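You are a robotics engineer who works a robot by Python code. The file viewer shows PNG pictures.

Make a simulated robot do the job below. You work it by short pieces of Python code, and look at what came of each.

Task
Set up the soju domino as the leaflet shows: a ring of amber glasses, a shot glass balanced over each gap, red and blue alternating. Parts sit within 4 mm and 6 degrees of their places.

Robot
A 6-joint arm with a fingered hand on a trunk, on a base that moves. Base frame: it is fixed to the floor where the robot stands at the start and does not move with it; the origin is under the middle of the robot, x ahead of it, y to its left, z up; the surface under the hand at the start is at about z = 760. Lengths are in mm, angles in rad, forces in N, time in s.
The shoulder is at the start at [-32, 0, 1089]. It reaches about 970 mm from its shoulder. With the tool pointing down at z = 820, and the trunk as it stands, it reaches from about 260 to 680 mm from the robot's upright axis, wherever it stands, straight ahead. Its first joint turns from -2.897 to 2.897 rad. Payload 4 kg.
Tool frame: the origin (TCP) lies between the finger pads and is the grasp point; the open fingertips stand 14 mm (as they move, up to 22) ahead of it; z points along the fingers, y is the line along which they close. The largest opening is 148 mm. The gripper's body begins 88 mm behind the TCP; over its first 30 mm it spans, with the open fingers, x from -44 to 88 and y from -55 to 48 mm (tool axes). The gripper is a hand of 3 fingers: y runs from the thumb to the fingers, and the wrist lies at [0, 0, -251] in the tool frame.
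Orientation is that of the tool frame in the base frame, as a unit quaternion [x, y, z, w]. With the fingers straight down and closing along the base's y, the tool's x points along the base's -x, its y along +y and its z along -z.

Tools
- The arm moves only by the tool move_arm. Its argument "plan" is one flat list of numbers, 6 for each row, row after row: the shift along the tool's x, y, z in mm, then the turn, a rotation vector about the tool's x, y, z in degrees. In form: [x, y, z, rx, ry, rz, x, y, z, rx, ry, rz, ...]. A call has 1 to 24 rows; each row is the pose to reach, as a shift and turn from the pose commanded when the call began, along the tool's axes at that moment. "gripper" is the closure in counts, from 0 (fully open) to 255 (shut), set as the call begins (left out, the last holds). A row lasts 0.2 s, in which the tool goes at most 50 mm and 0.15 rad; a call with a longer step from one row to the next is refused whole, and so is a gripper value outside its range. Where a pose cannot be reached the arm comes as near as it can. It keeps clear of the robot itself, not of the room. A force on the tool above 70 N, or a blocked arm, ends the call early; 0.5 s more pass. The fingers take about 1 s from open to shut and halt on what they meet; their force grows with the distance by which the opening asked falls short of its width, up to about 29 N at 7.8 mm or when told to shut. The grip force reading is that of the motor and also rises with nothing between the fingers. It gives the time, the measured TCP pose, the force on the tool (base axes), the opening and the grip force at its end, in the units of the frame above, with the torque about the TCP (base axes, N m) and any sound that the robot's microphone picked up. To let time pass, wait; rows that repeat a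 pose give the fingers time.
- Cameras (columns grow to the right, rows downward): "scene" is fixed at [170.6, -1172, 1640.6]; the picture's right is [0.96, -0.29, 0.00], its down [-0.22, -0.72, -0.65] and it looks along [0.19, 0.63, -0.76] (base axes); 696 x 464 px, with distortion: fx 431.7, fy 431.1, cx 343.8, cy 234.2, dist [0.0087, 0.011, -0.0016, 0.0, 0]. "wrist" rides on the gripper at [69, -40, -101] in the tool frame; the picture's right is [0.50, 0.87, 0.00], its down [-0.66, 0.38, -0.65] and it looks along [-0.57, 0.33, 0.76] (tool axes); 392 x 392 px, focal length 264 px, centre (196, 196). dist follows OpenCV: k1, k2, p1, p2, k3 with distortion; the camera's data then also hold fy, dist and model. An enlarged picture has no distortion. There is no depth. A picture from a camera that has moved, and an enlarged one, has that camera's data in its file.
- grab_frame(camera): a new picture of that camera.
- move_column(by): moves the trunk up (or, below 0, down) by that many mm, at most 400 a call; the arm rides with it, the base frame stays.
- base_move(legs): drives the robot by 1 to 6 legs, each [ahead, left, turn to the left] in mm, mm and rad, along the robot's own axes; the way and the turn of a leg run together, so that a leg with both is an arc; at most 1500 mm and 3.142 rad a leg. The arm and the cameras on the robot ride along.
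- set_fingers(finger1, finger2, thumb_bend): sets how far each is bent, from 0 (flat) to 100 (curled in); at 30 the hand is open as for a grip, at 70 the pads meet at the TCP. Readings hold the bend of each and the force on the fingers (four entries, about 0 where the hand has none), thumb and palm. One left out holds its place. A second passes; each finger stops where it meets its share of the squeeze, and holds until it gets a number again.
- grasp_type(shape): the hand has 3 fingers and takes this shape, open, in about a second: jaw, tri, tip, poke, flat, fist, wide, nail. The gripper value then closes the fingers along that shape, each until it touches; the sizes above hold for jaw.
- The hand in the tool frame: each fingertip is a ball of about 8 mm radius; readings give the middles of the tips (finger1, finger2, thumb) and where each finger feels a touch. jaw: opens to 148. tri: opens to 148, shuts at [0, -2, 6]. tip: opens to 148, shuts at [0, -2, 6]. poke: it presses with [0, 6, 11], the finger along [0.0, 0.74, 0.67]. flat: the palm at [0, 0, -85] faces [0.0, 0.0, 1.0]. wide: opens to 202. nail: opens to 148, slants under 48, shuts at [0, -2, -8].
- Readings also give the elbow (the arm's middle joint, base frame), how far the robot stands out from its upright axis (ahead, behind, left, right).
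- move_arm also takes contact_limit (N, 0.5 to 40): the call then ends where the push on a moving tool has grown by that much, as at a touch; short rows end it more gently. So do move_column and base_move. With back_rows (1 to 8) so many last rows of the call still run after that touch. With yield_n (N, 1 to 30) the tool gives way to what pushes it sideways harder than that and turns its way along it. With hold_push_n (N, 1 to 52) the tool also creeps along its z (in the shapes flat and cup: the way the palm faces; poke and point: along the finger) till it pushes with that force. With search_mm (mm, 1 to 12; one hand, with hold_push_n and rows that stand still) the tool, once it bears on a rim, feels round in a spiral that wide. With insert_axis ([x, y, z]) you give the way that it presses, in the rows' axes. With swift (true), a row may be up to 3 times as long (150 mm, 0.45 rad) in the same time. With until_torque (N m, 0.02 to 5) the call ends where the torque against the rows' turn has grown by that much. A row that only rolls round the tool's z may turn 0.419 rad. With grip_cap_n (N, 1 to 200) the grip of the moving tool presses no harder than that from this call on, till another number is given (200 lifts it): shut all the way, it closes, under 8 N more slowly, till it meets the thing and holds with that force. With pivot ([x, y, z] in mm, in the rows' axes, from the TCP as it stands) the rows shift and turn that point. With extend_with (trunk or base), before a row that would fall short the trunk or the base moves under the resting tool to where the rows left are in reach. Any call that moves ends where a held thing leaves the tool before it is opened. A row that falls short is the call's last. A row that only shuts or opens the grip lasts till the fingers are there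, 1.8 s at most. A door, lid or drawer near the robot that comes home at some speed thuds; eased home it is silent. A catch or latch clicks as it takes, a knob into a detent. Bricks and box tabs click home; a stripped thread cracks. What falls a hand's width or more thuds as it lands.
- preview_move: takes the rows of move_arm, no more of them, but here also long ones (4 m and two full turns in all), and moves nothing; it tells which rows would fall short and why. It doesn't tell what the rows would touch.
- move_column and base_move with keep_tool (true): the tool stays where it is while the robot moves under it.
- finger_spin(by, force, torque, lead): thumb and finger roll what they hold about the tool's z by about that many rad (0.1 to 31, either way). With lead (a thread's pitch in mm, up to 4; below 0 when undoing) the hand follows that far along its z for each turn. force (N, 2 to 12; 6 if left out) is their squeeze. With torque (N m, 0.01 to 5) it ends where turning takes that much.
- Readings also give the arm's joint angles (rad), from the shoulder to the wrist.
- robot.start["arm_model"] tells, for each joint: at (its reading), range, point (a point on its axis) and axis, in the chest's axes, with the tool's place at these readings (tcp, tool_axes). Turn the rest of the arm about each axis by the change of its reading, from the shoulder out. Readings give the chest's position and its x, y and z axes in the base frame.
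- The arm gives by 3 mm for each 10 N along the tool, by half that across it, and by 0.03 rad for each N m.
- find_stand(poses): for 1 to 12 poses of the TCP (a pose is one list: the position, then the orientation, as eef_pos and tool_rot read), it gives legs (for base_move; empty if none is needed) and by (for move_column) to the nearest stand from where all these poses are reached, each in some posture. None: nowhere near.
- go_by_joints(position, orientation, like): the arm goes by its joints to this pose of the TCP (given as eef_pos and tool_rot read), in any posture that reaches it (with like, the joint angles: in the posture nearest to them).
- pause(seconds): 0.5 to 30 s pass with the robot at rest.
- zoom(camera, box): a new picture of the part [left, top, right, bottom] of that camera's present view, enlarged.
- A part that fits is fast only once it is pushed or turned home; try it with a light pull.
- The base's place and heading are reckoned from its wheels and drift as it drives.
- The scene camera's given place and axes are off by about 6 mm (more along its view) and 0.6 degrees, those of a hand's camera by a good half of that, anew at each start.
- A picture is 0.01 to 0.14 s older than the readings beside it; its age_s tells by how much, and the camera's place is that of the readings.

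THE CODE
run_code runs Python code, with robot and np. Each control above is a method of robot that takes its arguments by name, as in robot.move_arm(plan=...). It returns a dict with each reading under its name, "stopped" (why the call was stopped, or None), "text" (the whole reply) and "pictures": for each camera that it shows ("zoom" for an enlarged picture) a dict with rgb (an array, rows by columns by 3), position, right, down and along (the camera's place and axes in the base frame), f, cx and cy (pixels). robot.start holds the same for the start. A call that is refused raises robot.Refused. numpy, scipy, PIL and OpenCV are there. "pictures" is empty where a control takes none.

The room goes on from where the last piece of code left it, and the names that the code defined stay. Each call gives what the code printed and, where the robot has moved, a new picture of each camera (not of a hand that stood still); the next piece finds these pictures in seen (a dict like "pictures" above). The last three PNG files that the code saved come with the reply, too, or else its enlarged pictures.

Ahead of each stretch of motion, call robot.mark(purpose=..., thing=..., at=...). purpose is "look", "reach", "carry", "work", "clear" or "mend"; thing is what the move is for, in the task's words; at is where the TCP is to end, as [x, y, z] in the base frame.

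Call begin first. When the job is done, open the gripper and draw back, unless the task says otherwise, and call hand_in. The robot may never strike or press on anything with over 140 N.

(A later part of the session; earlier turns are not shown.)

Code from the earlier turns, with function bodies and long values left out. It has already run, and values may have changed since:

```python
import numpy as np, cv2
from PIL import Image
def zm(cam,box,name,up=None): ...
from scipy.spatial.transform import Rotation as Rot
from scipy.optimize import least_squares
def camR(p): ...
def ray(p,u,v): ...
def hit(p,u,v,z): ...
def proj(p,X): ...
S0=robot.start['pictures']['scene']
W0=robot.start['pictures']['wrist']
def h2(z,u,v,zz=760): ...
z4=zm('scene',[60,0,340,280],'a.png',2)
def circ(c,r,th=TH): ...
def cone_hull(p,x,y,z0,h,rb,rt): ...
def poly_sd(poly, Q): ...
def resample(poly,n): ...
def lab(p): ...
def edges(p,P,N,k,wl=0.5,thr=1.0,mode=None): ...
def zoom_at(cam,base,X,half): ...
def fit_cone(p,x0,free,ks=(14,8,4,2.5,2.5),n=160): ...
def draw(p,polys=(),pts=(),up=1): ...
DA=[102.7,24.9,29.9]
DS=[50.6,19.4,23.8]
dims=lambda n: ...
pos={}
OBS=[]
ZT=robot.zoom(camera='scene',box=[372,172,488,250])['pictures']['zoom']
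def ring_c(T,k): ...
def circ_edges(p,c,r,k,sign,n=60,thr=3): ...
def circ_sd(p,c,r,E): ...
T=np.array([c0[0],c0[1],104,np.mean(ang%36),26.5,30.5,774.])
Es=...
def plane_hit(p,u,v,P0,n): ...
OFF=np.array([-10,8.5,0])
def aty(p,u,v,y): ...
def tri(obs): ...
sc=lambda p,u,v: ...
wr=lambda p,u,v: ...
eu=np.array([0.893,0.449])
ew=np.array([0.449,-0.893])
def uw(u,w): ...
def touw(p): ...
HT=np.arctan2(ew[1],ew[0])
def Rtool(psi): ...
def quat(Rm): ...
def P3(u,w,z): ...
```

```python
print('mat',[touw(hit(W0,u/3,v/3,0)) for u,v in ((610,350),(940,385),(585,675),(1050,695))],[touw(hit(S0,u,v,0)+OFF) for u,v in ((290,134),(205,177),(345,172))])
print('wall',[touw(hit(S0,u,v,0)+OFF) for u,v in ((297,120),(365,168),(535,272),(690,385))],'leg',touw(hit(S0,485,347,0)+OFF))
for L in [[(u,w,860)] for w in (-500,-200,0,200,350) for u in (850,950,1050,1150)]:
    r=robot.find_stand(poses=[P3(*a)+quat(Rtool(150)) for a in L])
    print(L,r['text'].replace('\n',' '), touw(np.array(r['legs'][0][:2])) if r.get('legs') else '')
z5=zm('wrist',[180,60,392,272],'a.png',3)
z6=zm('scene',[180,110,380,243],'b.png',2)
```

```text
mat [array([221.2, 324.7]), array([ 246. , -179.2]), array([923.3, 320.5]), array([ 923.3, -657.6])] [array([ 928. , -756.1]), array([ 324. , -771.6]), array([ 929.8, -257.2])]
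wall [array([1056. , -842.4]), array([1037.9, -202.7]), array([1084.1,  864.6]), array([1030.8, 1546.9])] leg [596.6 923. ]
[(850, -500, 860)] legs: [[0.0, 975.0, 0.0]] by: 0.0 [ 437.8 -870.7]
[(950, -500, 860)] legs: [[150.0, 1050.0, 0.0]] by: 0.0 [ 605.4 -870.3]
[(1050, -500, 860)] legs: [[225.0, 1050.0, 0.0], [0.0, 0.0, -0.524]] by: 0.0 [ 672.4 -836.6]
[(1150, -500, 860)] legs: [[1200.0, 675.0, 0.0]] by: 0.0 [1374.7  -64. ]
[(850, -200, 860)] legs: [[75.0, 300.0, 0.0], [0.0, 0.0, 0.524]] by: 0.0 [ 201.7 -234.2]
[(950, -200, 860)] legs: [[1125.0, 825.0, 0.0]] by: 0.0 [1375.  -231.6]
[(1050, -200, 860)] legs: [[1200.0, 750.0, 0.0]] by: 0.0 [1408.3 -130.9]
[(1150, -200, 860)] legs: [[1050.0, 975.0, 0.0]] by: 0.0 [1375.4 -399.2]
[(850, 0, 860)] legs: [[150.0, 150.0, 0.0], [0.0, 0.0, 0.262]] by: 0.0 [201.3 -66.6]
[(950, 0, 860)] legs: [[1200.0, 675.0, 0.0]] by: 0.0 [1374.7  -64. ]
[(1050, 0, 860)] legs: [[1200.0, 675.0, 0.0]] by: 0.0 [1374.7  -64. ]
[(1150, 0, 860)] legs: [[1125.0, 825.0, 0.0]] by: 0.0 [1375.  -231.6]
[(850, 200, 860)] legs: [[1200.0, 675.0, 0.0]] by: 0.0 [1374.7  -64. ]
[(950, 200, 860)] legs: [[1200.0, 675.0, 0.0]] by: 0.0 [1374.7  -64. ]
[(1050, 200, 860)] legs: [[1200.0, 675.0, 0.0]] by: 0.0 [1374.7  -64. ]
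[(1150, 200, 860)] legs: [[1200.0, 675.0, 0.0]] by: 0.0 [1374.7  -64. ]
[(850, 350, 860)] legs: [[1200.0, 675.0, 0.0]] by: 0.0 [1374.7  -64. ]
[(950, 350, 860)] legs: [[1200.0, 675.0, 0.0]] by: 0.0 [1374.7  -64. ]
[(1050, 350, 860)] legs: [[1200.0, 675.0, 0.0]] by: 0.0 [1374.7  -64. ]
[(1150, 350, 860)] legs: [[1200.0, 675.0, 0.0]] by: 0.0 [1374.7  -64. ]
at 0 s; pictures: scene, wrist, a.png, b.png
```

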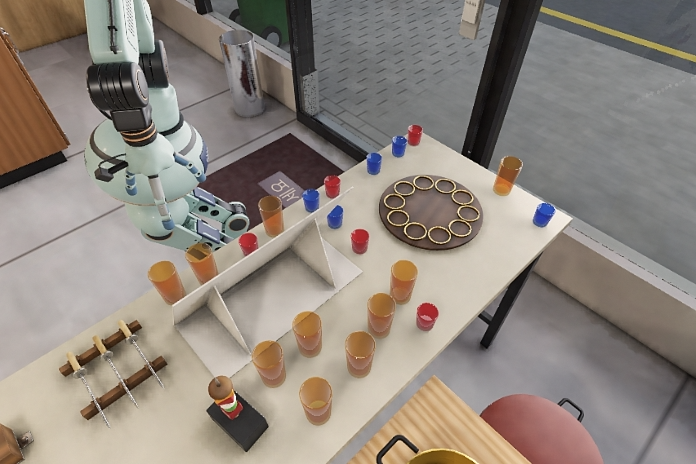

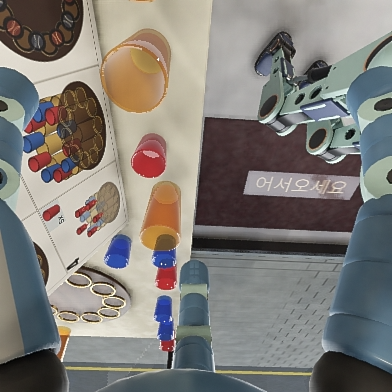

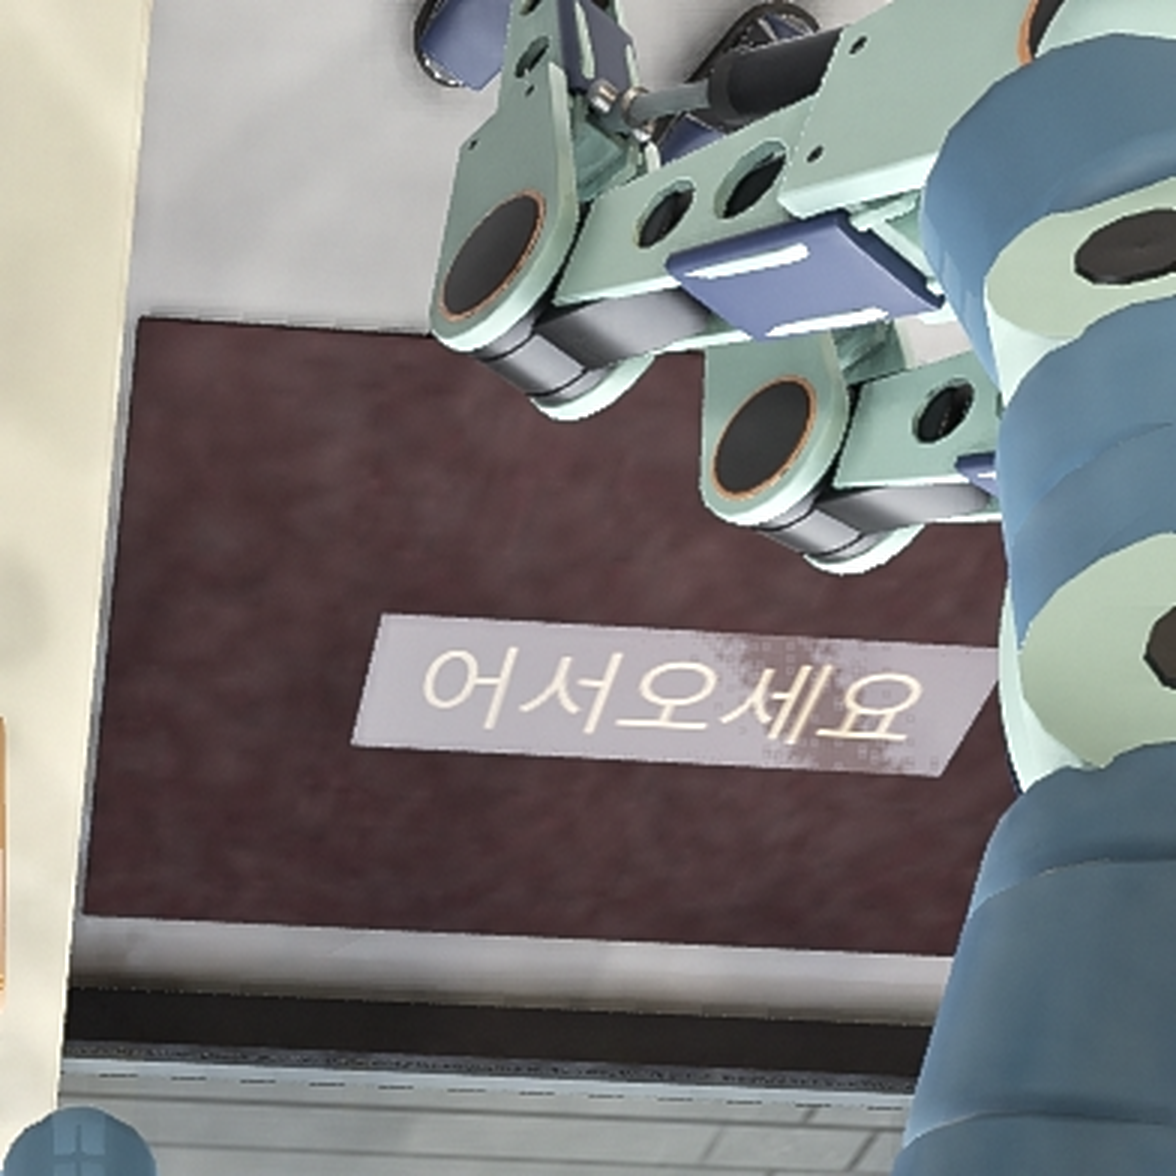

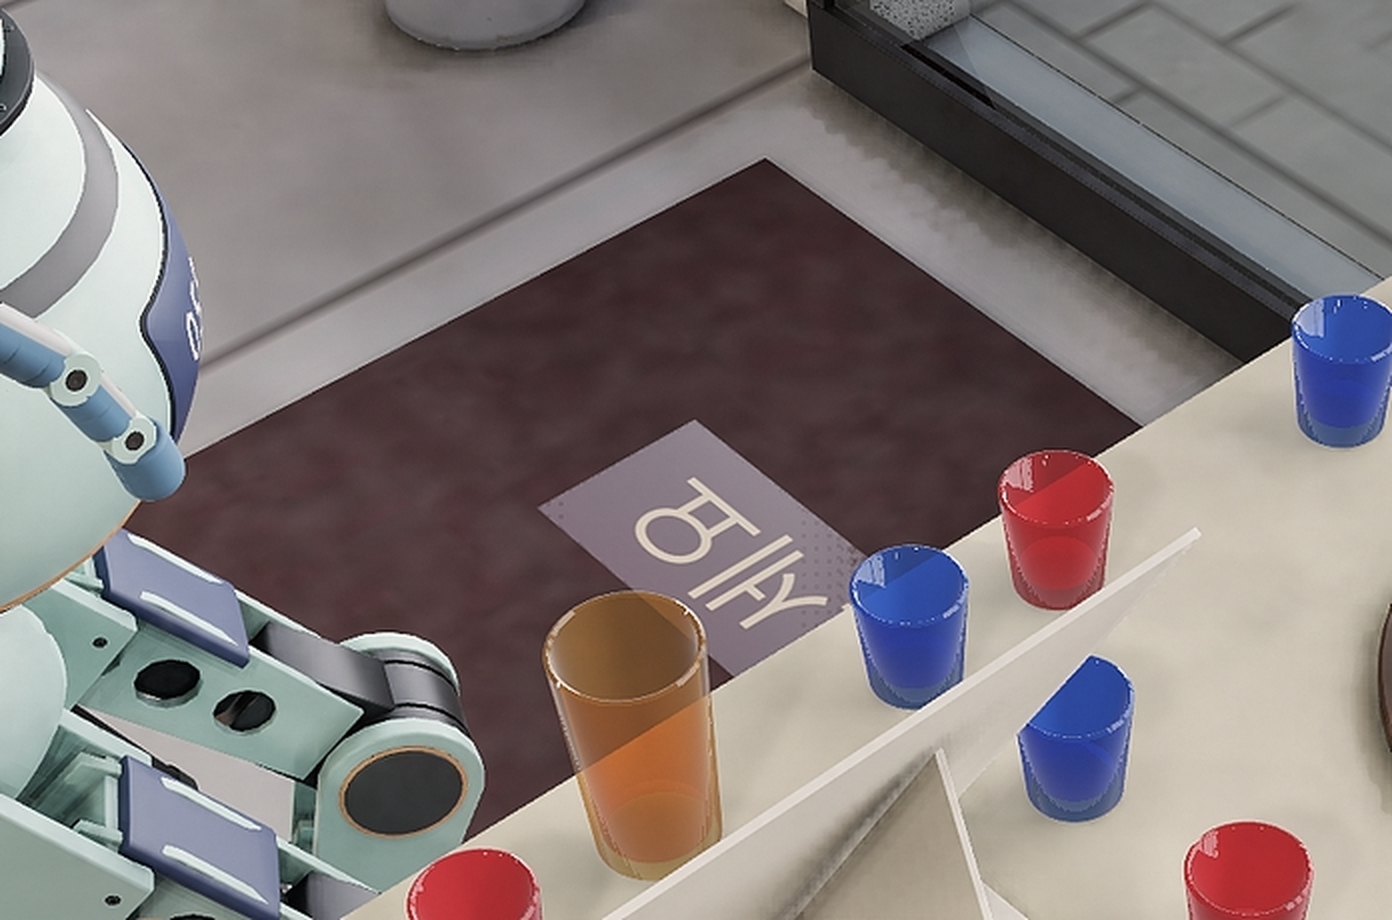

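```python
def rectify(p,O,a,b,W,H,s):
    U,V=np.meshgrid((np.arange(int(W*s))+.5)/s,(np.arange(int(H*s))+.5)/s)
    X=O+U.reshape(-1,1)*a+V.reshape(-1,1)*b
    q=proj(p,X).reshape(*U.shape,2).astype(np.float32)
    im=cv2.remap(p['rgb'],q[...,0],q[...,1],cv2.INTER_CUBIC,borderValue=0)
    h,w=p['rgb'].shape[:2];m=(q[...,0]>1)&(q[...,0]<w-2)&(q[...,1]>1)&(q[...,1]<h-2)
    return im,m
la=np.r_[-eu,0];lb=np.r_[-ew*0.5,-0.866]
LO=np.array(P3(98,646,1029.))
def leaflet(base,s=3.5,step=66):
    acc=np.zeros((int(312*s),int(432*s),3),np.uint8)
    O=LO-6*la-6*lb
    acc,_=rectify(base,O,la,lb,432,312,s)
    G=proj(base,np.array([O+i*la+j*lb for i in np.linspace(0,432,40) for j in np.linspace(0,312,30)]))
    for x0 in range(0,392-5,step-4):
        for y0 in range(0,392-5,step-4):
            x0=min(x0,392-step);y1=min(y0,392-step)
            if not np.any((G[:,0]>x0)&(G[:,0]<x0+step)&(G[:,1]>y1)&(G[:,1]<y1+step)): continue
            z=robot.zoom(camera='wrist',box=[x0,y1,x0+step,y1+step])['pictures']['zoom']
            im,m=rectify(z,O,la,lb,432,312,s);acc[m]=im[m]
    return acc
LF0=leaflet(W0);Image.fromarray(LF0).save('a.png')
```

```text
at 0 s; pictures: a.png
```

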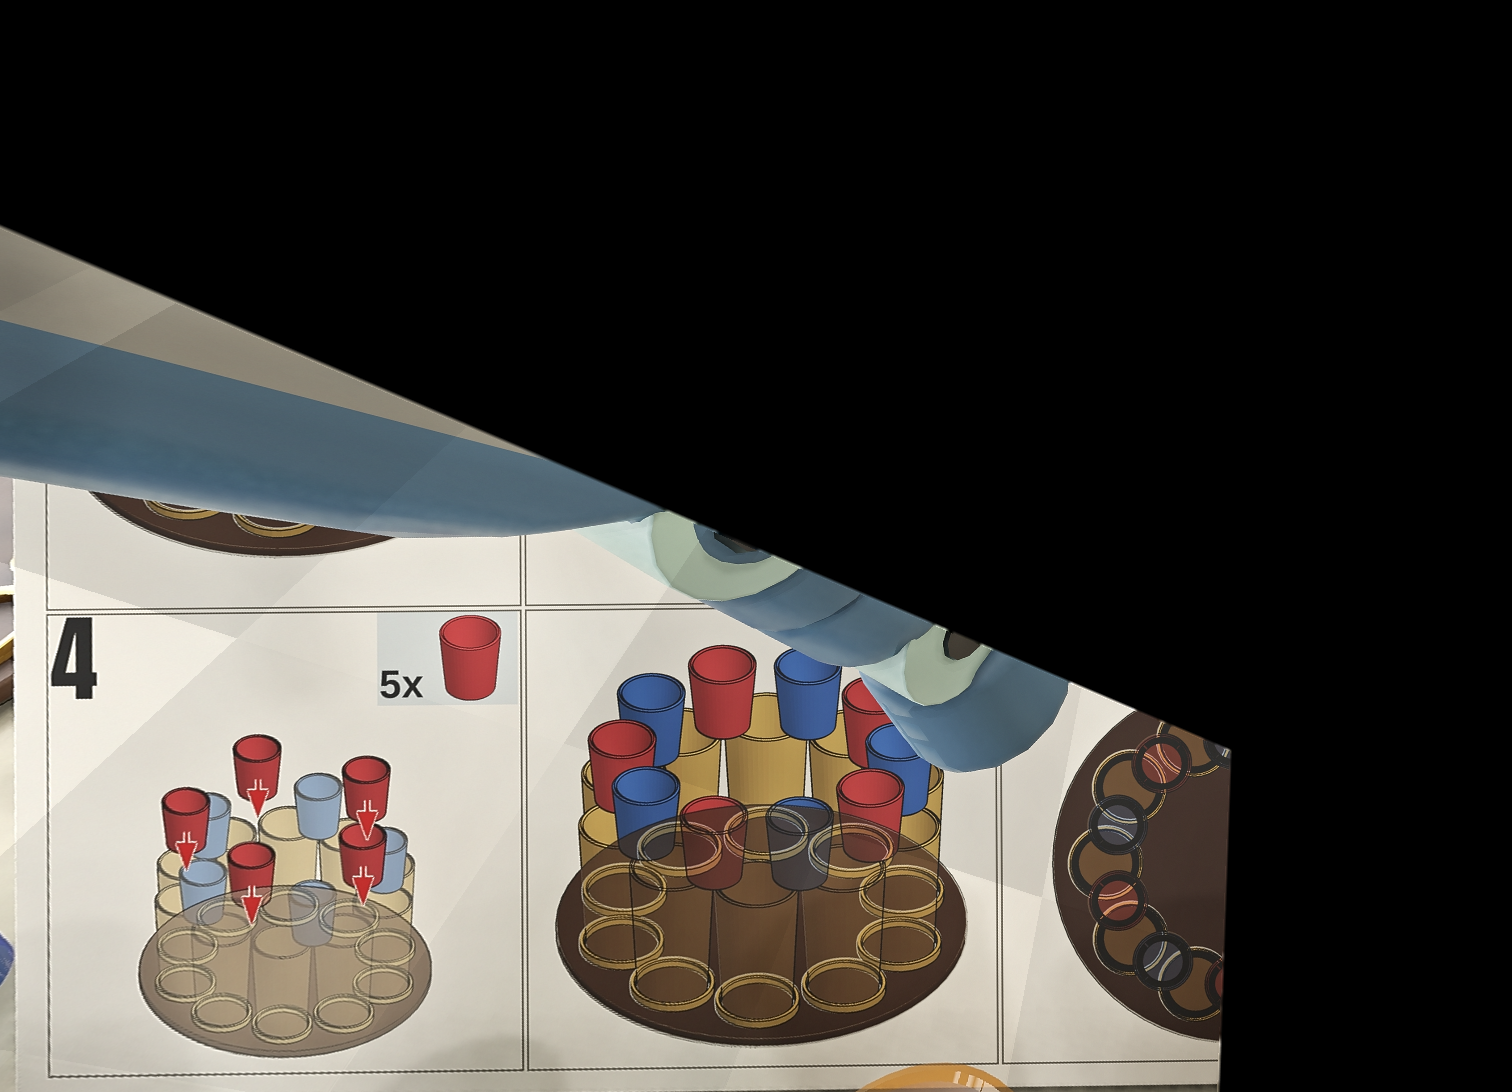

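```python
ST=dict(r=robot.start,Rc=Rot.from_quat(robot.start['tool_rot']).as_matrix(),stand=0)
LOG=[]
def cur(): r=ST['r']; return np.array(r['eef_pos'],float),Rot.from_quat(r['tool_rot']).as_matrix()
def psi_of(Rm): d=Rm@np.array([-.866,.5,0]); return np.degrees(np.arctan2(d[1],d[0]))
def wrap(a): return (a+180)%360-180
def dense(pts,rad):
    pts=[np.array(p,float) for p in pts];out=[pts[0]]
    for i in range(1,len(pts)-1):
        a,b,c=pts[i-1:i+2];l1,l2=np.linalg.norm(b-a),np.linalg.norm(c-b)
        r=rad[i-1] if hasattr(rad,'__len__') else rad
        r1=min(r,l1*(0.95 if i==1 else .5));r2=min(r,l2*(0.95 if i==len(pts)-2 else .5))
        A=b+(a-b)/max(l1,1e-9)*r1;C=b+(c-b)/max(l2,1e-9)*r2
        for t in np.linspace(0,1,15): out.append((1-t)**2*A+2*t*(1-t)*b+t*t*C)
    out.append(pts[-1]);out=np.array(out)
    s=np.r_[0,np.cumsum(np.linalg.norm(np.diff(out,axis=0),axis=1)+1e-9)]
    t=np.linspace(0,s[-1],400);return np.stack([np.interp(t,s,out[:,k]) for k in range(3)],1),t
def plan_path(pts,R1=None,dpsi=None,rad=40,v=46,w=0.14,rot=(0,0),ramp=(2.0,2.5),p0=None,R0=None):
    if p0 is None: p0=cur()[0]
    if R0 is None: R0=ST['Rc']
    if R1 is None: R1=R0
    if dpsi is None: dpsi=wrap(psi_of(R1)-psi_of(R0))
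    Pd,s=dense([p0]+list(pts),rad);L=s[-1]
    f=np.clip((s-rot[0])/max(L-rot[0]-rot[1],1e-6),0,1)
    if rot!=(0,0): f=0.5*f+0.5*(3*f*f-2*f**3)
    Rz=lambda a:Rot.from_euler('z',a,degrees=True)
    rv=(Rz(-dpsi)*Rot.from_matrix(R1)*Rot.from_matrix(R0).inv()).as_rotvec()
    ang=np.hypot(np.radians(dpsi),np.linalg.norm(rv))
    m=np.r_[0,np.cumsum(np.maximum(np.diff(s)/v,np.diff(f)*ang/w)+1e-9)];M=m[-1]
    for n in range(1,200):
        k=np.arange(n)+.5;sp=np.minimum(1,np.minimum(k/ramp[0],(n-k)/ramp[1]))
        if sp.sum()>=M: break
    mm=np.cumsum(sp)/sp.sum()*M
    ps=np.stack([np.interp(mm,m,Pd[:,k]) for k in range(3)],1);fs=np.interp(mm,m,f)
    return [(p,(Rz(dpsi*t)*Rot.from_rotvec(rv*t)).as_matrix()@R0) for p,t in zip(ps,fs)]
def rows_of(poses):
    p0=cur()[0];Rc=ST['Rc'];out=[];prev=np.zeros(3)
    for p,Rm in poses:
        rv=Rot.from_matrix(Rc.T@Rm).as_rotvec();a=np.linalg.norm(rv)
        if a>1e-6:
            alt=rv*(a-2*np.pi)/a
            if np.linalg.norm(alt-prev)<np.linalg.norm(rv-prev): rv=alt
        prev=rv;out+=[*(Rc.T@(p-p0)),*np.degrees(rv)]
    return [round(float(x),3) for x in out]
def show(r):
    Rm=Rot.from_quat(r['tool_rot']).as_matrix()
    print('t',r['t'],'stop',r['stopped'],'pos',r['eef_pos'],'uw',touw(np.array(r['eef_pos'])),'psi %.1f'%psi_of(Rm),'z_ax',np.round(Rm[:2,2]*1000),'F',r['force'],'open',r['gripper_width'],'gf',r['grasp_force'],'q',r['joint angles'])
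def run(poses,**kw):
    assert len(poses)<=24,len(poses)
    r=robot.move_arm(plan=rows_of(poses),**kw);ST['r']=r;ST['Rc']=poses[-1][1];LOG.append((poses,kw,r));show(r)
    e=np.array(r['eef_pos'])-poses[-1][0];print('   rows',len(poses),'err',e)
    return r
def prev(poses):
    r=robot.preview_move(plan=rows_of(poses[:24]));print('preview',len(poses),':',r['text'][:600]);return r
pl=plan_path([P3(-95,385,1015)],Rtool(262),dpsi=232,w=0.33,ramp=(2,2.5))
prev(pl);print(np.array(rows_of(pl)).reshape(-1,6))
```

```text
preview 15 : every row is in reach
fingertips at the last pose, as now bent (base frame): [[164.0, -357.0, 1009.0], [77.0, -469.0, 1009.0], [23.0, -337.0, 1009.0]]
[[  -1.8    0.8   -0.1   -0.     0.    -4.5]
 [  -7.4    3.3   -0.4   -0.     0.   -18.1]
 [ -14.8    6.7   -0.7   -0.1    0.1  -36.2]
 [ -22.2   10.    -1.1   -0.1    0.1  -54.4]
 [ -29.5   13.4   -1.4   -0.1    0.2  -72.5]
 [ -36.9   16.7   -1.8   -0.1    0.2  -90.6]
 [ -44.3   20.    -2.1   -0.1    0.2 -108.8]
 [ -51.7   23.4   -2.5   -0.1    0.2 -126.9]
 [ -59.1   26.7   -2.8   -0.2    0.2 -145. ]
 [ -66.5   30.1   -3.2   -0.2    0.2 -163.1]
 [ -73.9   33.4   -3.5   -0.2    0.2 -181.2]
 [ -81.2   36.7   -3.9   -0.3    0.2 -199.4]
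 [ -88.6   40.1   -4.2   -0.3    0.2 -217.5]
 [ -93.1   42.1   -4.5   -0.3    0.1 -228.4]
 [ -94.5   42.7   -4.5   -0.3    0.1 -232. ]]
at 0 s; pictures: scene, wrist
```

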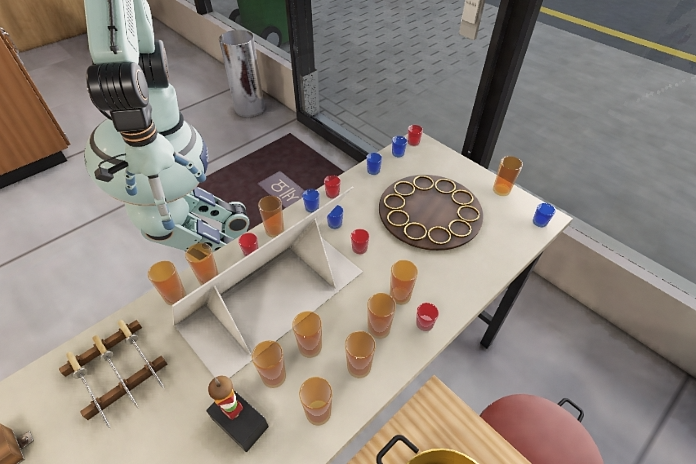

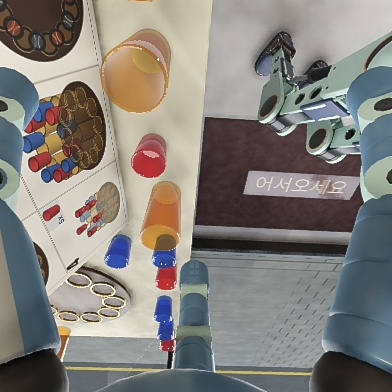

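```python
pA2=pos['A2']+OFF[:2]
robot.mark(purpose='reach',thing='amber glass (reading the leaflet on the way)',at=[*map(float,pA2),852.])
pl=plan_path([P3(-105,375,1040)],Rtool(272),dpsi=242,w=0.33,ramp=(2,2.5))
r=run(pl,swift=True)
W1=robot.grab_frame(camera='wrist')['pictures']['wrist']
LF1=leaflet(W1);Image.fromarray(LF1).save('a.png')
print(r['text'])
```

```text
t 3.4 stop None pos [74.0, -383.2, 1039.3] uw [-106.   375.4] psi -87.7 z_ax [ 1. -2.] F [0.3, 0.6, -0.6] open 147.8 gf 0.1 q [1.381, 0.105, 0.0, 2.03, 0.188, 0.981, -1.0]
   rows 15 err [-0.6 -1.2 -0.7]
t: 3.4
eef_pos: [74.0, -383.2, 1039.3]
tool_rot: [0.856, 0.517, 0.0, 0.001]
force: [0.3, 0.6, -0.6]
wrist_torque: [0.0, 0.0, 0.01]
gripper_width: 147.8
grasp_force: 0.1
shape: jaw
bend: [30.0, 30.0, 30.0]
finger forces: [0.0, 0.1, 0.1, 0.0, 0.0, 0.0]
fingertips: [[71.1, 41.1, 6.2], [-71.4, 41.4, 6.0], [0.9, -82.0, 5.8]]
joint angles: [1.381, 0.105, 0.0, 2.03, 0.188, 0.981, -1.0]
elbow: [41.0, -75.5, 1451.9]
joints allow a turn about the tool's z of: [4.014, -1.92]
trunk travel left (down, up): [-241.0, 76.0]
robot x, y, heading: [-3.7, -1.6, -0.001]
stands out: [260.0, 297.0, 348.0, 474.0]
chest position: [-62.1, 0.7, 1094.4]
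chest axes: [[0.9871, 0.0, -0.1599], [0.0, 1.0, 0.0], [0.1599, 0.0, 0.9871]]
at 3 s; pictures: scene, wrist, a.png
```

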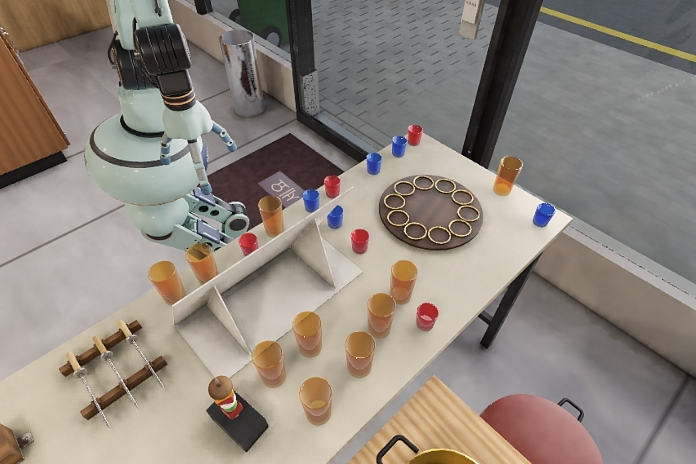

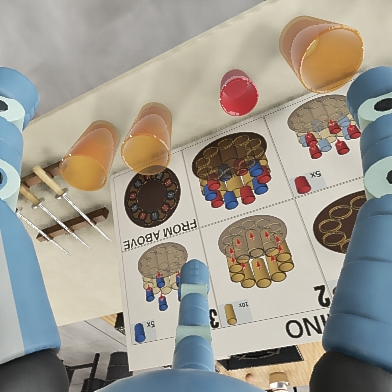

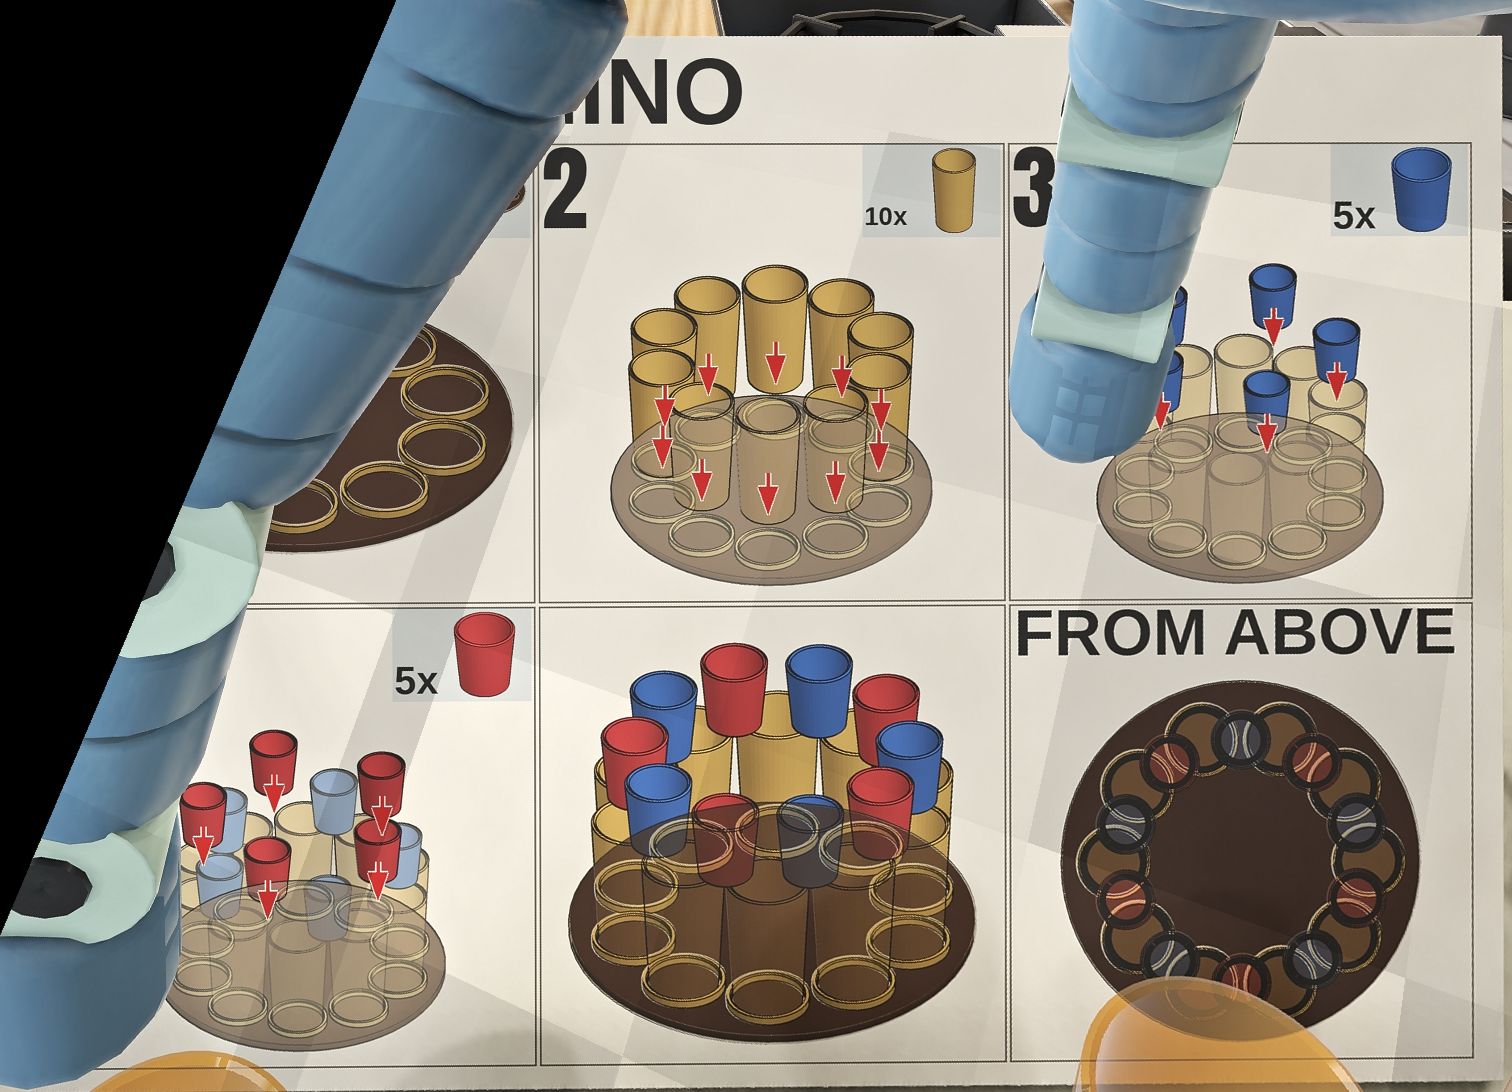

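```python
from scipy.sparse import lil_matrix
CAL=dict(scene=np.zeros(6),wrist=np.zeros(6),zt=np.array([762.8]),sA=np.array([1.]),sS=np.array([1.]),tray=np.array([T[0]-11,T[1]+10,T[3],12.6,103.4]))
for n in pos: CAL[n]=pos[n]+OFF[:2]
CAL['scene'][3:]=camR(S0)@np.array([-10,8.5,2.8])
def standT(k,C=None):
    C=C or CAL
    if k==0: return np.eye(3),np.zeros(3)
    d=C['st%d'%k];Rm=Rot.from_euler('z',d[2],degrees=True).as_matrix();c=np.r_[STC[k],0]
    return Rm,c-Rm@c+np.r_[d[:2],0]
STC={}
def o2w(X,k=None): Rm,t=standT(ST['stand'] if k is None else k);return Rm@np.array(X,float)+t
def w2o(X,k=None): Rm,t=standT(ST['stand'] if k is None else k);return Rm.T@(np.array(X,float)-t)
def campose(p,cam,stand,C=None):
    C=C or CAL;d=C[cam];Rc=camR(p).T
    U,_,Vt=np.linalg.svd(Rc);Rc=U@Vt
    Rm=Rc@Rot.from_rotvec(np.radians(d[:3])).as_matrix();o=np.array(p['position'])+Rc@d[3:]
    if cam=='wrist': A,t=standT(stand,C);Rm=A@Rm;o=A@o+t
    return Rm,o
def cc(p,cam,stand=None):
    if stand is None: stand=ST['stand']
    Rm,o=campose(p,cam,stand);lab(p);q=dict(p);q.update(right=Rm[:,0],down=Rm[:,1],along=Rm[:,2],position=o);return q
def DIM(n): return np.array(DA)*CAL['sA'][0] if n[0]=='A' else np.array(DS)*CAL['sS'][0]
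def ringw(k,C=None):
    C=C or CAL;t=C['tray'];a=np.radians(t[2]+36*k);return np.array([t[0]+t[4]*np.cos(a),t[1]+t[4]*np.sin(a),C['zt'][0]+t[3]])
PT=[]
def refit(o):
    q=cc(o['p'],o['cam'],o['stand'])
    if o['kind']=='ring':
        f=lambda v:np.r_[circ_sd(q,v,29.9*CAL['sA'][0],o['E']),(v[2]-ringw(0)[2])*0.5]
        X=least_squares(f,o['X'],loss='cauchy',f_scale=0.6).x;o['X']=X;sc_=1
    else:
        d=DIM(o['name']);f=lambda v:poly_sd(cone_hull(q,v[0],v[1],v[2]-d[0]/2,*d),o['E'])
        X=least_squares(f,o['X'],loss='cauchy',f_scale=0.6).x;o['X']=X;sc_=CAL['sA' if o['name'][0]=='A' else 'sS'][0]
    o['c']=camR(q)@(X-q['position'])/sc_
def target(o,C):
    if o['kind']=='ring': return ringw(o['k'],C),None
    s=C['sA' if o['name'][0]=='A' else 'sS'][0];h=(DA if o['name'][0]=='A' else DS)[0]*s
    if o['kind']=='cone': return np.r_[C[o['name']],C['zt'][0]+h/2],s
    if o['kind']=='free': return C[o['key']],s
    if o['kind']=='held':
        A,t=standT(o['stand'],C);return A@(o['tcp']+o['Rt']@C[o['key']])+t,s
def resid(o,C):
    Rm,oc=campose(o['p'],o['cam'],o['stand'],C);X,s=target(o,C);c=Rm.T@(X-oc);m=o['c'];L=np.linalg.norm(m);u=m/L
    e1=np.cross([0,1,0],u);e1/=np.linalg.norm(e1);e2=np.cross(u,e1)
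    sb=(0.15 if o['cam']=='scene' else np.hypot(0.2,0.0005*L))*o.get('sig',1)
    return np.array([c@e1/sb,c@e2/sb,0 if s is None else (c@u-s*L)/(0.004*L*o.get('sig',1))])
PRI=[]  # (key, index, value, sigma)
def deps(o):
    k=[o['cam'],'zt']
    if o['stand'] and (o['cam']=='wrist' or o['kind']=='held'): k.append('st%d'%o['stand'])
    if o['kind']=='ring': return k+['tray']
    return k+['sA' if o['name'][0]=='A' else 'sS',o.get('key',o['name'])]
def BA(iters=3,verbose=True):
    keys=list(CAL);ix={};n=0
    for k in keys: ix[k]=slice(n,n+len(CAL[k]));n+=len(CAL[k])
    pri=[('scene',i,0,s) for i,s in enumerate([.6,.6,.6,6,6,10])]+[('wrist',i,0,s) for i,s in enumerate([.35]*3+[3]*3)]+[('tray',3,12.8,0.7),('zt',0,762,10)]+PRI
    for it in range(iters):
        H=np.eye(n)*1e-6;g=np.zeros(n);rs=[]
        for o in PT:
            r0=resid(o,CAL);rs.append(r0);w=1/(1+(r0/2.5)**2);idx=[];J=[]
            for k in deps(o):
                for j in range(len(CAL[k])):
                    e=1e-4;CAL[k][j]+=e;J.append((resid(o,CAL)-r0)/e);CAL[k][j]-=e;idx.append(ix[k].start+j)
            J=np.array(J).T;H[np.ix_(idx,idx)]+=J.T@(w[:,None]*J);g[idx]+=J.T@(w*r0)
        for k,j,v,s in pri: i=ix[k].start+j;H[i,i]+=1/s**2;g[i]+=(CAL[k][j]-v)/s**2
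        d=-np.linalg.solve(H,g)
        for k in keys: CAL[k]+=d[ix[k]]
    cov=np.linalg.inv(H);SD={k:np.sqrt(np.diag(cov)[ix[k]]) for k in keys}
    rs=np.array([resid(o,CAL) for o in PT])
    if verbose:
        for k in keys:
            if k in('scene','wrist','zt','sA','sS','tray') or k.startswith('st'): print(k,np.round(CAL[k],3).tolist(),'+-',np.round(SD[k],2).tolist())
        print('rms',np.round(np.sqrt((rs**2).mean(0)),2).tolist(),[(o.get('name',o.get('k')),o['cam'],o.get('tag'),np.round(r,1).tolist()) for o,r in zip(PT,rs) if abs(r).max()>3])
    return SD
for o in OBS:
    o['stand']=0;o['X']=np.r_[CAL[o['name']],762.8+dims(o['name'])[0]/2];o['tag']=0;refit(o);PT.append(o)
for j,a,b in Es:
    o=dict(kind='ring',k=j,cam='scene',stand=0,p=ZT,E=b,X=ringw(j),tag=0);refit(o);PT.append(o)
def see(n,cam,base,X0=None,ks=(14,8,4,2.5),add=True,kind='cone',**kw):
    d=DIM(n);qb=cc(base,cam)
    if X0 is None: X0=np.r_[CAL[n],CAL['zt'][0]]
    Hh=cone_hull(qb,*X0,*d);lo,hi=Hh.min(0),Hh.max(0);H,W=base['rgb'].shape[:2]
    half=max(33 if cam=='wrist' else 39,(hi-lo).max()*0.62);half=min(half,H/2-1)
    p=zoom_at(cam,qb,X0+[0,0,d[0]/2],half);q=cc(p,cam)
    x,E,res=fit_cone(q,[*X0,*d],[0,1],ks=ks);x,E,res=fit_cone(q,x,[0,1,2],ks=(3,2.5))
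    g=abs(res)<1;o=dict(kind=kind,name=n,cam=cam,stand=ST['stand'],p=p,E=E[g],X=x[:3]+[0,0,d[0]/2],tag=ST['r']['t'],**kw)
    print(n,cam,'fit',x[:3],'d',x[:3]-X0,'inl',g.sum())
    if add and g.sum()>60: refit(o);PT.append(o)
    im=draw(q,[cone_hull(q,*x)],[E[g]])
    if cam=='scene': im=im[34:426,152:544]
    return o,im
ims=[see(n,'wrist',W1,ks=(24,14,8,4,2.5))[1] for n in ('A2','R4','A3','A4')]
Image.fromarray(np.hstack(ims)).save('a.png')
BA();[refit(o) for o in PT];SD=BA()
```

```text
A2 wrist fit [ 204.2 -367.6  762.4] d [-1.2 -1.5 -0.4] inl 153
R4 wrist fit [ 131.1 -424.5  762.7] d [-1.2 -1.1 -0.1] inl 160
A3 wrist fit [  18.8 -478.9  762.6] d [-1.  -2.7 -0.2] inl 158
A4 wrist fit [ -63.6 -509.9  761.6] d [-1.2 -3.5 -1.2] inl 154
scene [0.062, -0.432, -0.302, -3.945, -4.741, 0.672] +- [0.06, 0.17, 0.2, 3.87, 2.69, 7.17]
wrist [-0.011, -0.187, -0.102, 1.693, -1.345, -0.216] +- [0.07, 0.2, 0.22, 1.09, 1.92, 2.14]
zt [761.843] +- [4.06]
sA [1.001] +- [0.01]
sS [1.002] +- [0.01]
tray [641.449, -414.808, 6.541, 12.8, 103.683] +- [4.98, 2.72, 0.26, 0.7, 0.87]
rms [0.27, 0.44, 0.28] []
scene [0.058, -0.431, -0.299, -3.801, -4.749, 0.169] +- [0.06, 0.17, 0.19, 3.87, 2.69, 7.18]
wrist [-0.014, -0.194, -0.106, 1.732, -1.42, -0.253] +- [0.07, 0.2, 0.22, 1.09, 1.92, 2.14]
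zt [761.687] +- [4.06]
sA [1.001] +- [0.01]
sS [1.002] +- [0.01]
tray [641.758, -414.828, 6.538, 12.8, 103.736] +- [4.98, 2.72, 0.26, 0.7, 0.87]
rms [0.26, 0.44, 0.26] []
at 3 s; pictures: a.png
```

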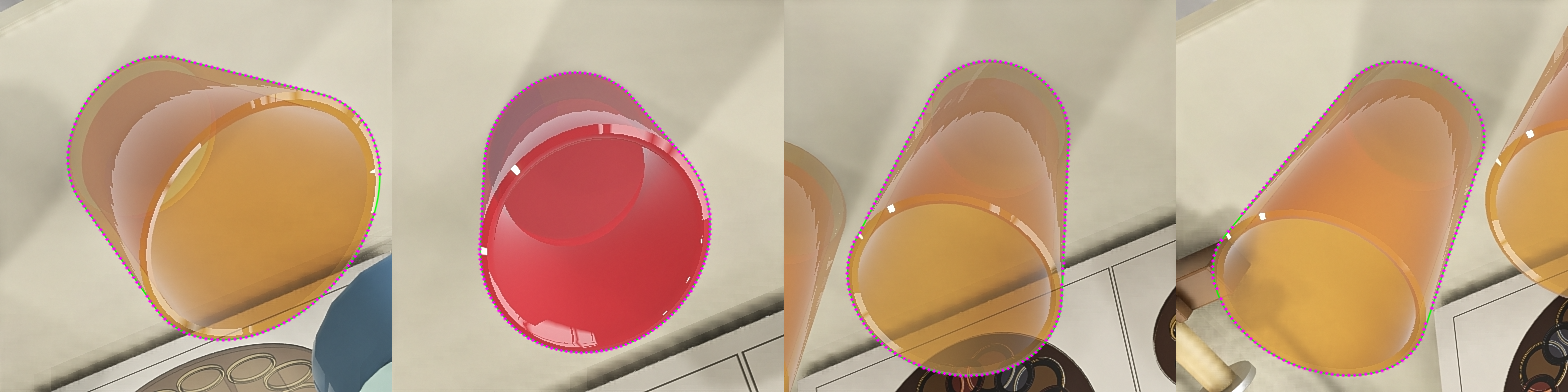

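```python
ZT_=lambda: CAL['zt'][0]
X=np.r_[CAL['A2'],ZT_()+103+32]
pl=plan_path([X+[0,0,50],X],Rtool(280),rad=60)
r=run(pl,gripper=108)
print(r['fingertips'])
def grabs():
    return robot.grab_frame(camera='wrist')['pictures']['wrist'],robot.grab_frame(camera='scene')['pictures']['scene']
W,S=grabs()
o,im=see('A2','wrist',W)
zs=zoom_at('scene',cc(S,'scene'),cur()[0]+[0,0,40],75)
Image.fromarray(im).save('a.png');Image.fromarray(zs['rgb']).resize((1392,920),Image.LANCZOS).save('b.png')
```

```text
t 5.3 stop None pos [204.5, -367.6, 898.1] uw [ 17.6 420.1] psi -79.8 z_ax [ 2. -6.] F [0.0, -0.1, -0.3] open 85.3 gf 0.1 q [1.019, 0.382, 0.0, 2.047, 0.23, 0.635, -0.855]
   rows 7 err [ 0.2 -1.6  1.4]
[[42.6, 25.1, 6.1], [-43.2, 24.8, 6.2], [0.5, -51.4, 6.6]]
A2 wrist fit [ 201.9 -367.7  759.8] d [-2.5 -1.6 -1.9] inl 27
at 5 s; pictures: scene, wrist, a.png, b.png
```

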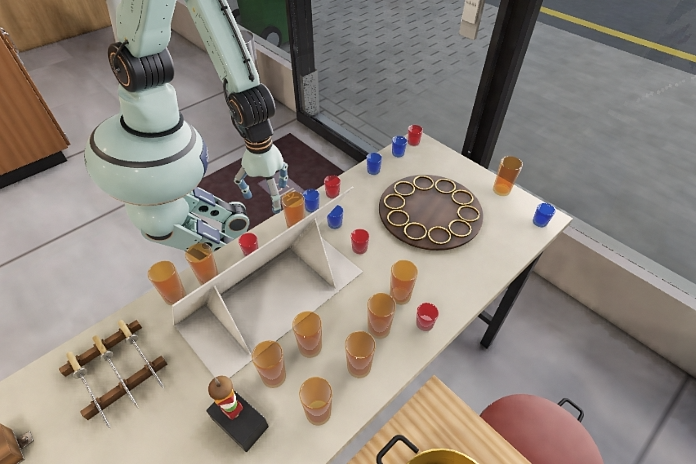

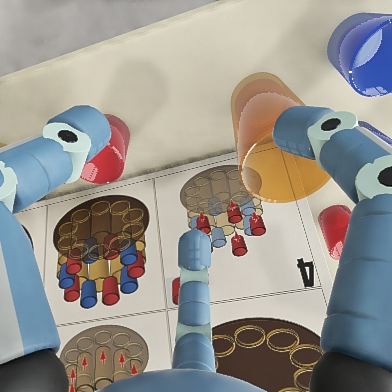

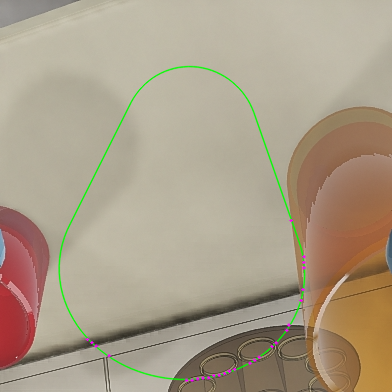

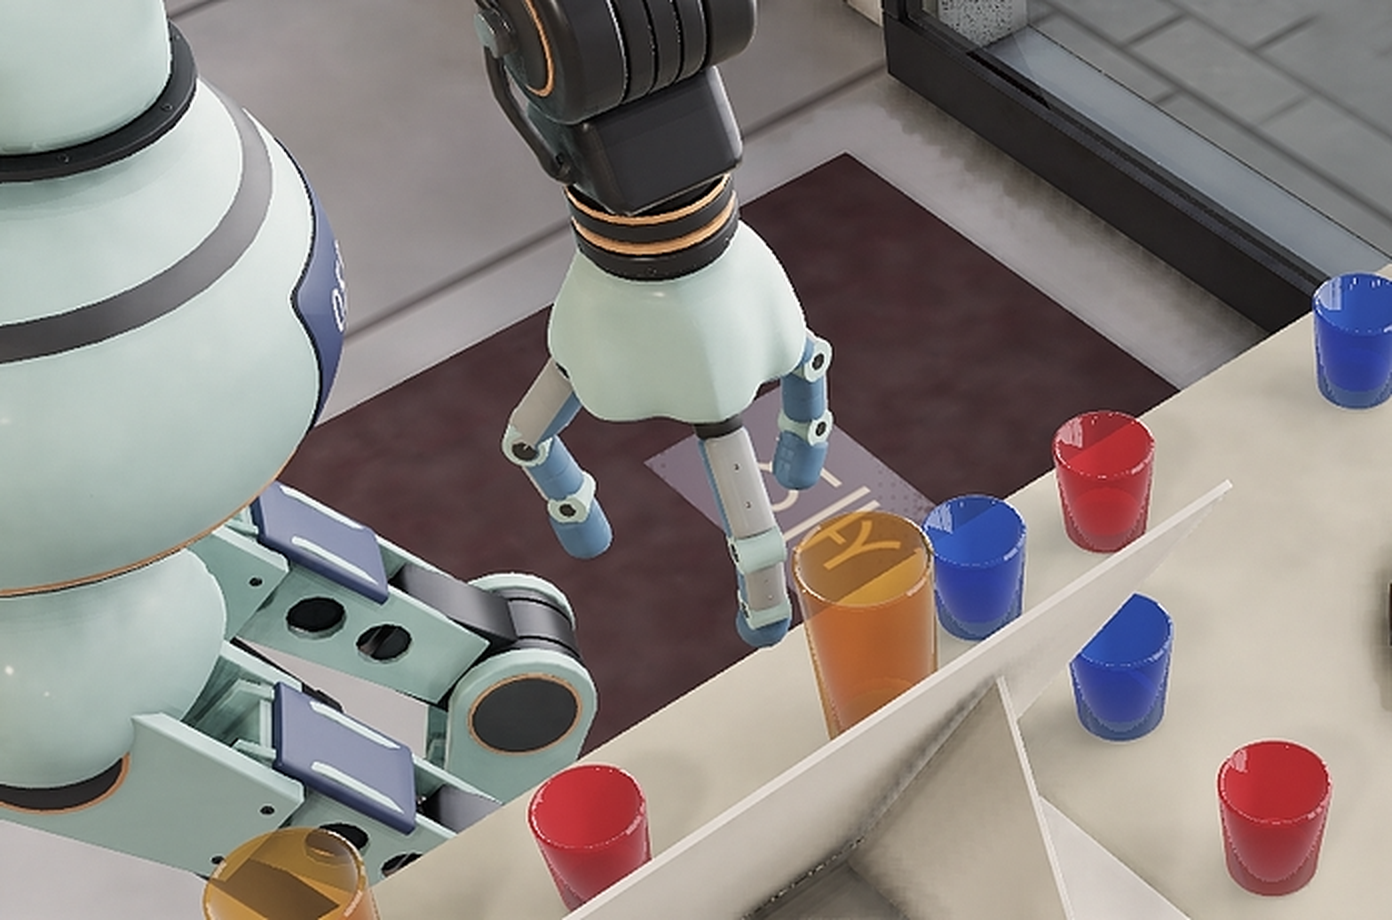

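```python
print(r['text'])
def check_all(S,names):
    out={}
    for n in names:
        qb=cc(S,'scene');d=DIM(n);X0=np.r_[where[n]]
        p=zoom_at('scene',qb,X0+[0,0,d[0]/2],39);q=cc(p,'scene')
        x,E,res=fit_cone(q,[*X0,*d],[0,1],ks=(8,4,2.5));out[n]=(np.round(x[:2]-X0[:2],1).tolist(),int((abs(res)<1).sum()))
    return out
where={n:np.r_[CAL[n],ZT_()] for n in pos}
print(check_all(S,pos))
g=hit(cc(zs,'scene'),863/2,558/2,ZT_()+103);print('guess',g)
CAL['A2b']=g[:2].copy()
o1,im1=see('A2b','scene',S);o2,im2=see('A2b','wrist',W);o3,im3=see('B4','wrist',W);o4,im4=see('R4','wrist',W)
Image.fromarray(np.hstack([im1,im2,im3,im4])).save('a.png')
```

```text
t: 5.3
eef_pos: [204.5, -367.6, 898.1]
tool_rot: [0.818, 0.575, -0.001, 0.003]
force: [0.0, -0.1, -0.3]
wrist_torque: [0.03, 0.0, -0.01]
gripper_width: 85.3
grasp_force: 0.1
shape: jaw
bend: [47.0, 47.0, 47.0]
finger forces: [0.1, 0.0, 0.1, 0.0, 0.1, 0.0]
fingertips: [[42.6, 25.1, 6.1], [-43.2, 24.8, 6.2], [0.5, -51.4, 6.6]]
joint angles: [1.019, 0.382, 0.0, 2.047, 0.23, 0.635, -0.855]
elbow: [110.3, -148.1, 1400.1]
joints allow a turn about the tool's z of: [3.84, -2.094]
trunk travel left (down, up): [-241.0, 76.0]
robot x, y, heading: [-3.7, -1.6, -0.001]
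stands out: [272.0, 297.0, 348.0, 446.0]
chest position: [-62.2, 0.7, 1094.4]
chest axes: [[0.9871, 0.0, -0.1599], [0.0, 1.0, 0.0], [0.1599, 0.0, 0.9871]]
{'R1': ([-0.0, 0.0], 154), 'B1': ([0.0, 0.1], 151), 'B2': ([0.0, 0.2], 155), 'A1': ([-0.1, -0.2], 158), 'B3': ([0.0, 0.0], 157), 'R2': ([-0.1, 0.0], 150), 'R3': ([-0.1, -0.2], 141), 'B4': ([0.0, 0.1], 120), 'B5': ([0.0, 0.0], 110), 'A2': ([-3.0, 3.3], 17), 'A3': ([-0.0, 0.0], 129), 'A4': ([0.0, -0.1], 135), 'R4': ([0.0, -0.3], 106), 'A5': ([-0.0, 0.0], 135), 'A6': ([-0.0, -0.1], 131), 'A7': ([-0.0, -0.1], 130), 'A8': ([0.0, -0.0], 148), 'A9': ([0.0, -0.0], 160), 'A10': ([0.0, 0.0], 148), 'R5': ([-0.0, 0.0], 149)}
guess [ 264.4 -366.5  864.7]
A2b scene fit [ 264.  -367.3  761.6] d [-0.4 -0.8 -0.1] inl 113
A2b wrist fit [ 264.8 -369.1  761. ] d [ 0.4 -2.6 -0.7] inl 124
B4 wrist fit [ 322.7 -311.2  760.6] d [ 0.8 -1.2 -1.1] inl 92
R4 wrist fit [ 132.  -425.1  760.6] d [ 0.7 -1.3 -1.1] inl 95
at 5 s; pictures: a.png
```

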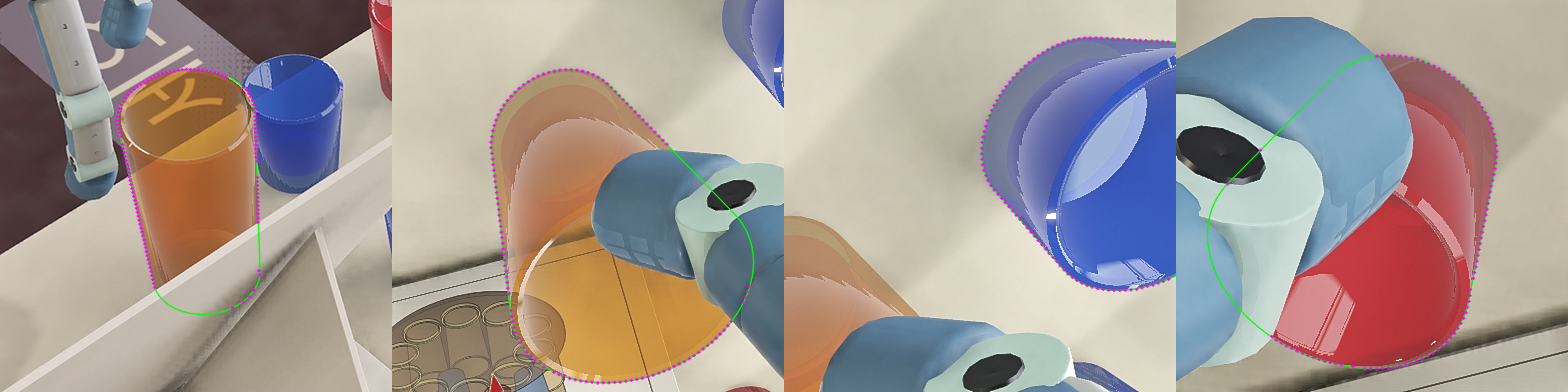

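```python
BA();[refit(o) for o in PT];SD=BA()
def tipc(r):
    P=np.array(r['fingertips'],float);A=np.c_[2*P[:,:2],np.ones(3)];s=np.linalg.solve(A,(P[:,:2]**2).sum(1))
    return np.r_[s[:2],P[:,2].mean()],np.sqrt(s[2]+s[:2]@s[:2])
print(tipc(ST['r']))
GO=np.array([0,-1.1,0])   # grip centre in the tool frame
Rg=Rtool(280)
X=np.r_[CAL['A2b'],ZT_()+103+26]-Rg@GO
robot.mark(purpose='reach',thing='amber glass',at=[float(X[0]),float(X[1]),856.])
r=run(plan_path([X],Rg,ramp=(1.5,2)))
W,S=grabs()
o,im=see('A2b','wrist',W);print(cur()[0]+Rg@GO,CAL['A2b'])
Image.fromarray(im).save('a.png')
```

```text
scene [0.052, -0.152, 0.045, -7.433, -2.253, -4.9] +- [0.06, 0.09, 0.09, 1.79, 2.14, 2.91]
wrist [-0.004, -0.479, 0.233, 2.805, -1.538, -0.624] +- [0.05, 0.13, 0.1, 0.84, 1.8, 2.05]
zt [760.26] +- [2.78]
sA [1.005] +- [0.0]
sS [1.006] +- [0.0]
tray [644.246, -419.487, 6.091, 12.8, 104.143] +- [1.35, 1.28, 0.12, 0.7, 0.26]
rms [0.27, 0.52, 0.28] []
scene [0.053, -0.148, 0.048, -7.51, -2.224, -4.901] +- [0.06, 0.09, 0.09, 1.79, 2.14, 2.91]
wrist [-0.005, -0.48, 0.236, 2.806, -1.536, -0.628] +- [0.05, 0.13, 0.1, 0.84, 1.8, 2.05]
zt [760.274] +- [2.78]
sA [1.005] +- [0.0]
sS [1.006] +- [0.0]
tray [644.235, -419.524, 6.086, 12.8, 104.143] +- [1.35, 1.28, 0.12, 0.7, 0.26]
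rms [0.27, 0.52, 0.28] []
(array([-0.2, -1.2,  6.3]), np.float64(50.22936826081993))
t 6.4 stop None pos [268.0, -367.1, 889.2] uw [ 74.5 448.2] psi -79.8 z_ax [-1. -6.] F [-0.4, -0.2, 0.6] open 84.6 gf 0.1 q [0.904, 0.452, 0.0, 1.92, 0.197, 0.675, -0.707]
   rows 4 err [ 1.6  2.3 -0.1]
A2b wrist fit [ 263.6 -367.7  760. ] d [-1.7  1.4 -0.2] inl 143
[ 267.  -366.7  889.2] [ 265.3 -369. ]
at 6 s; pictures: scene, wrist, a.png
```

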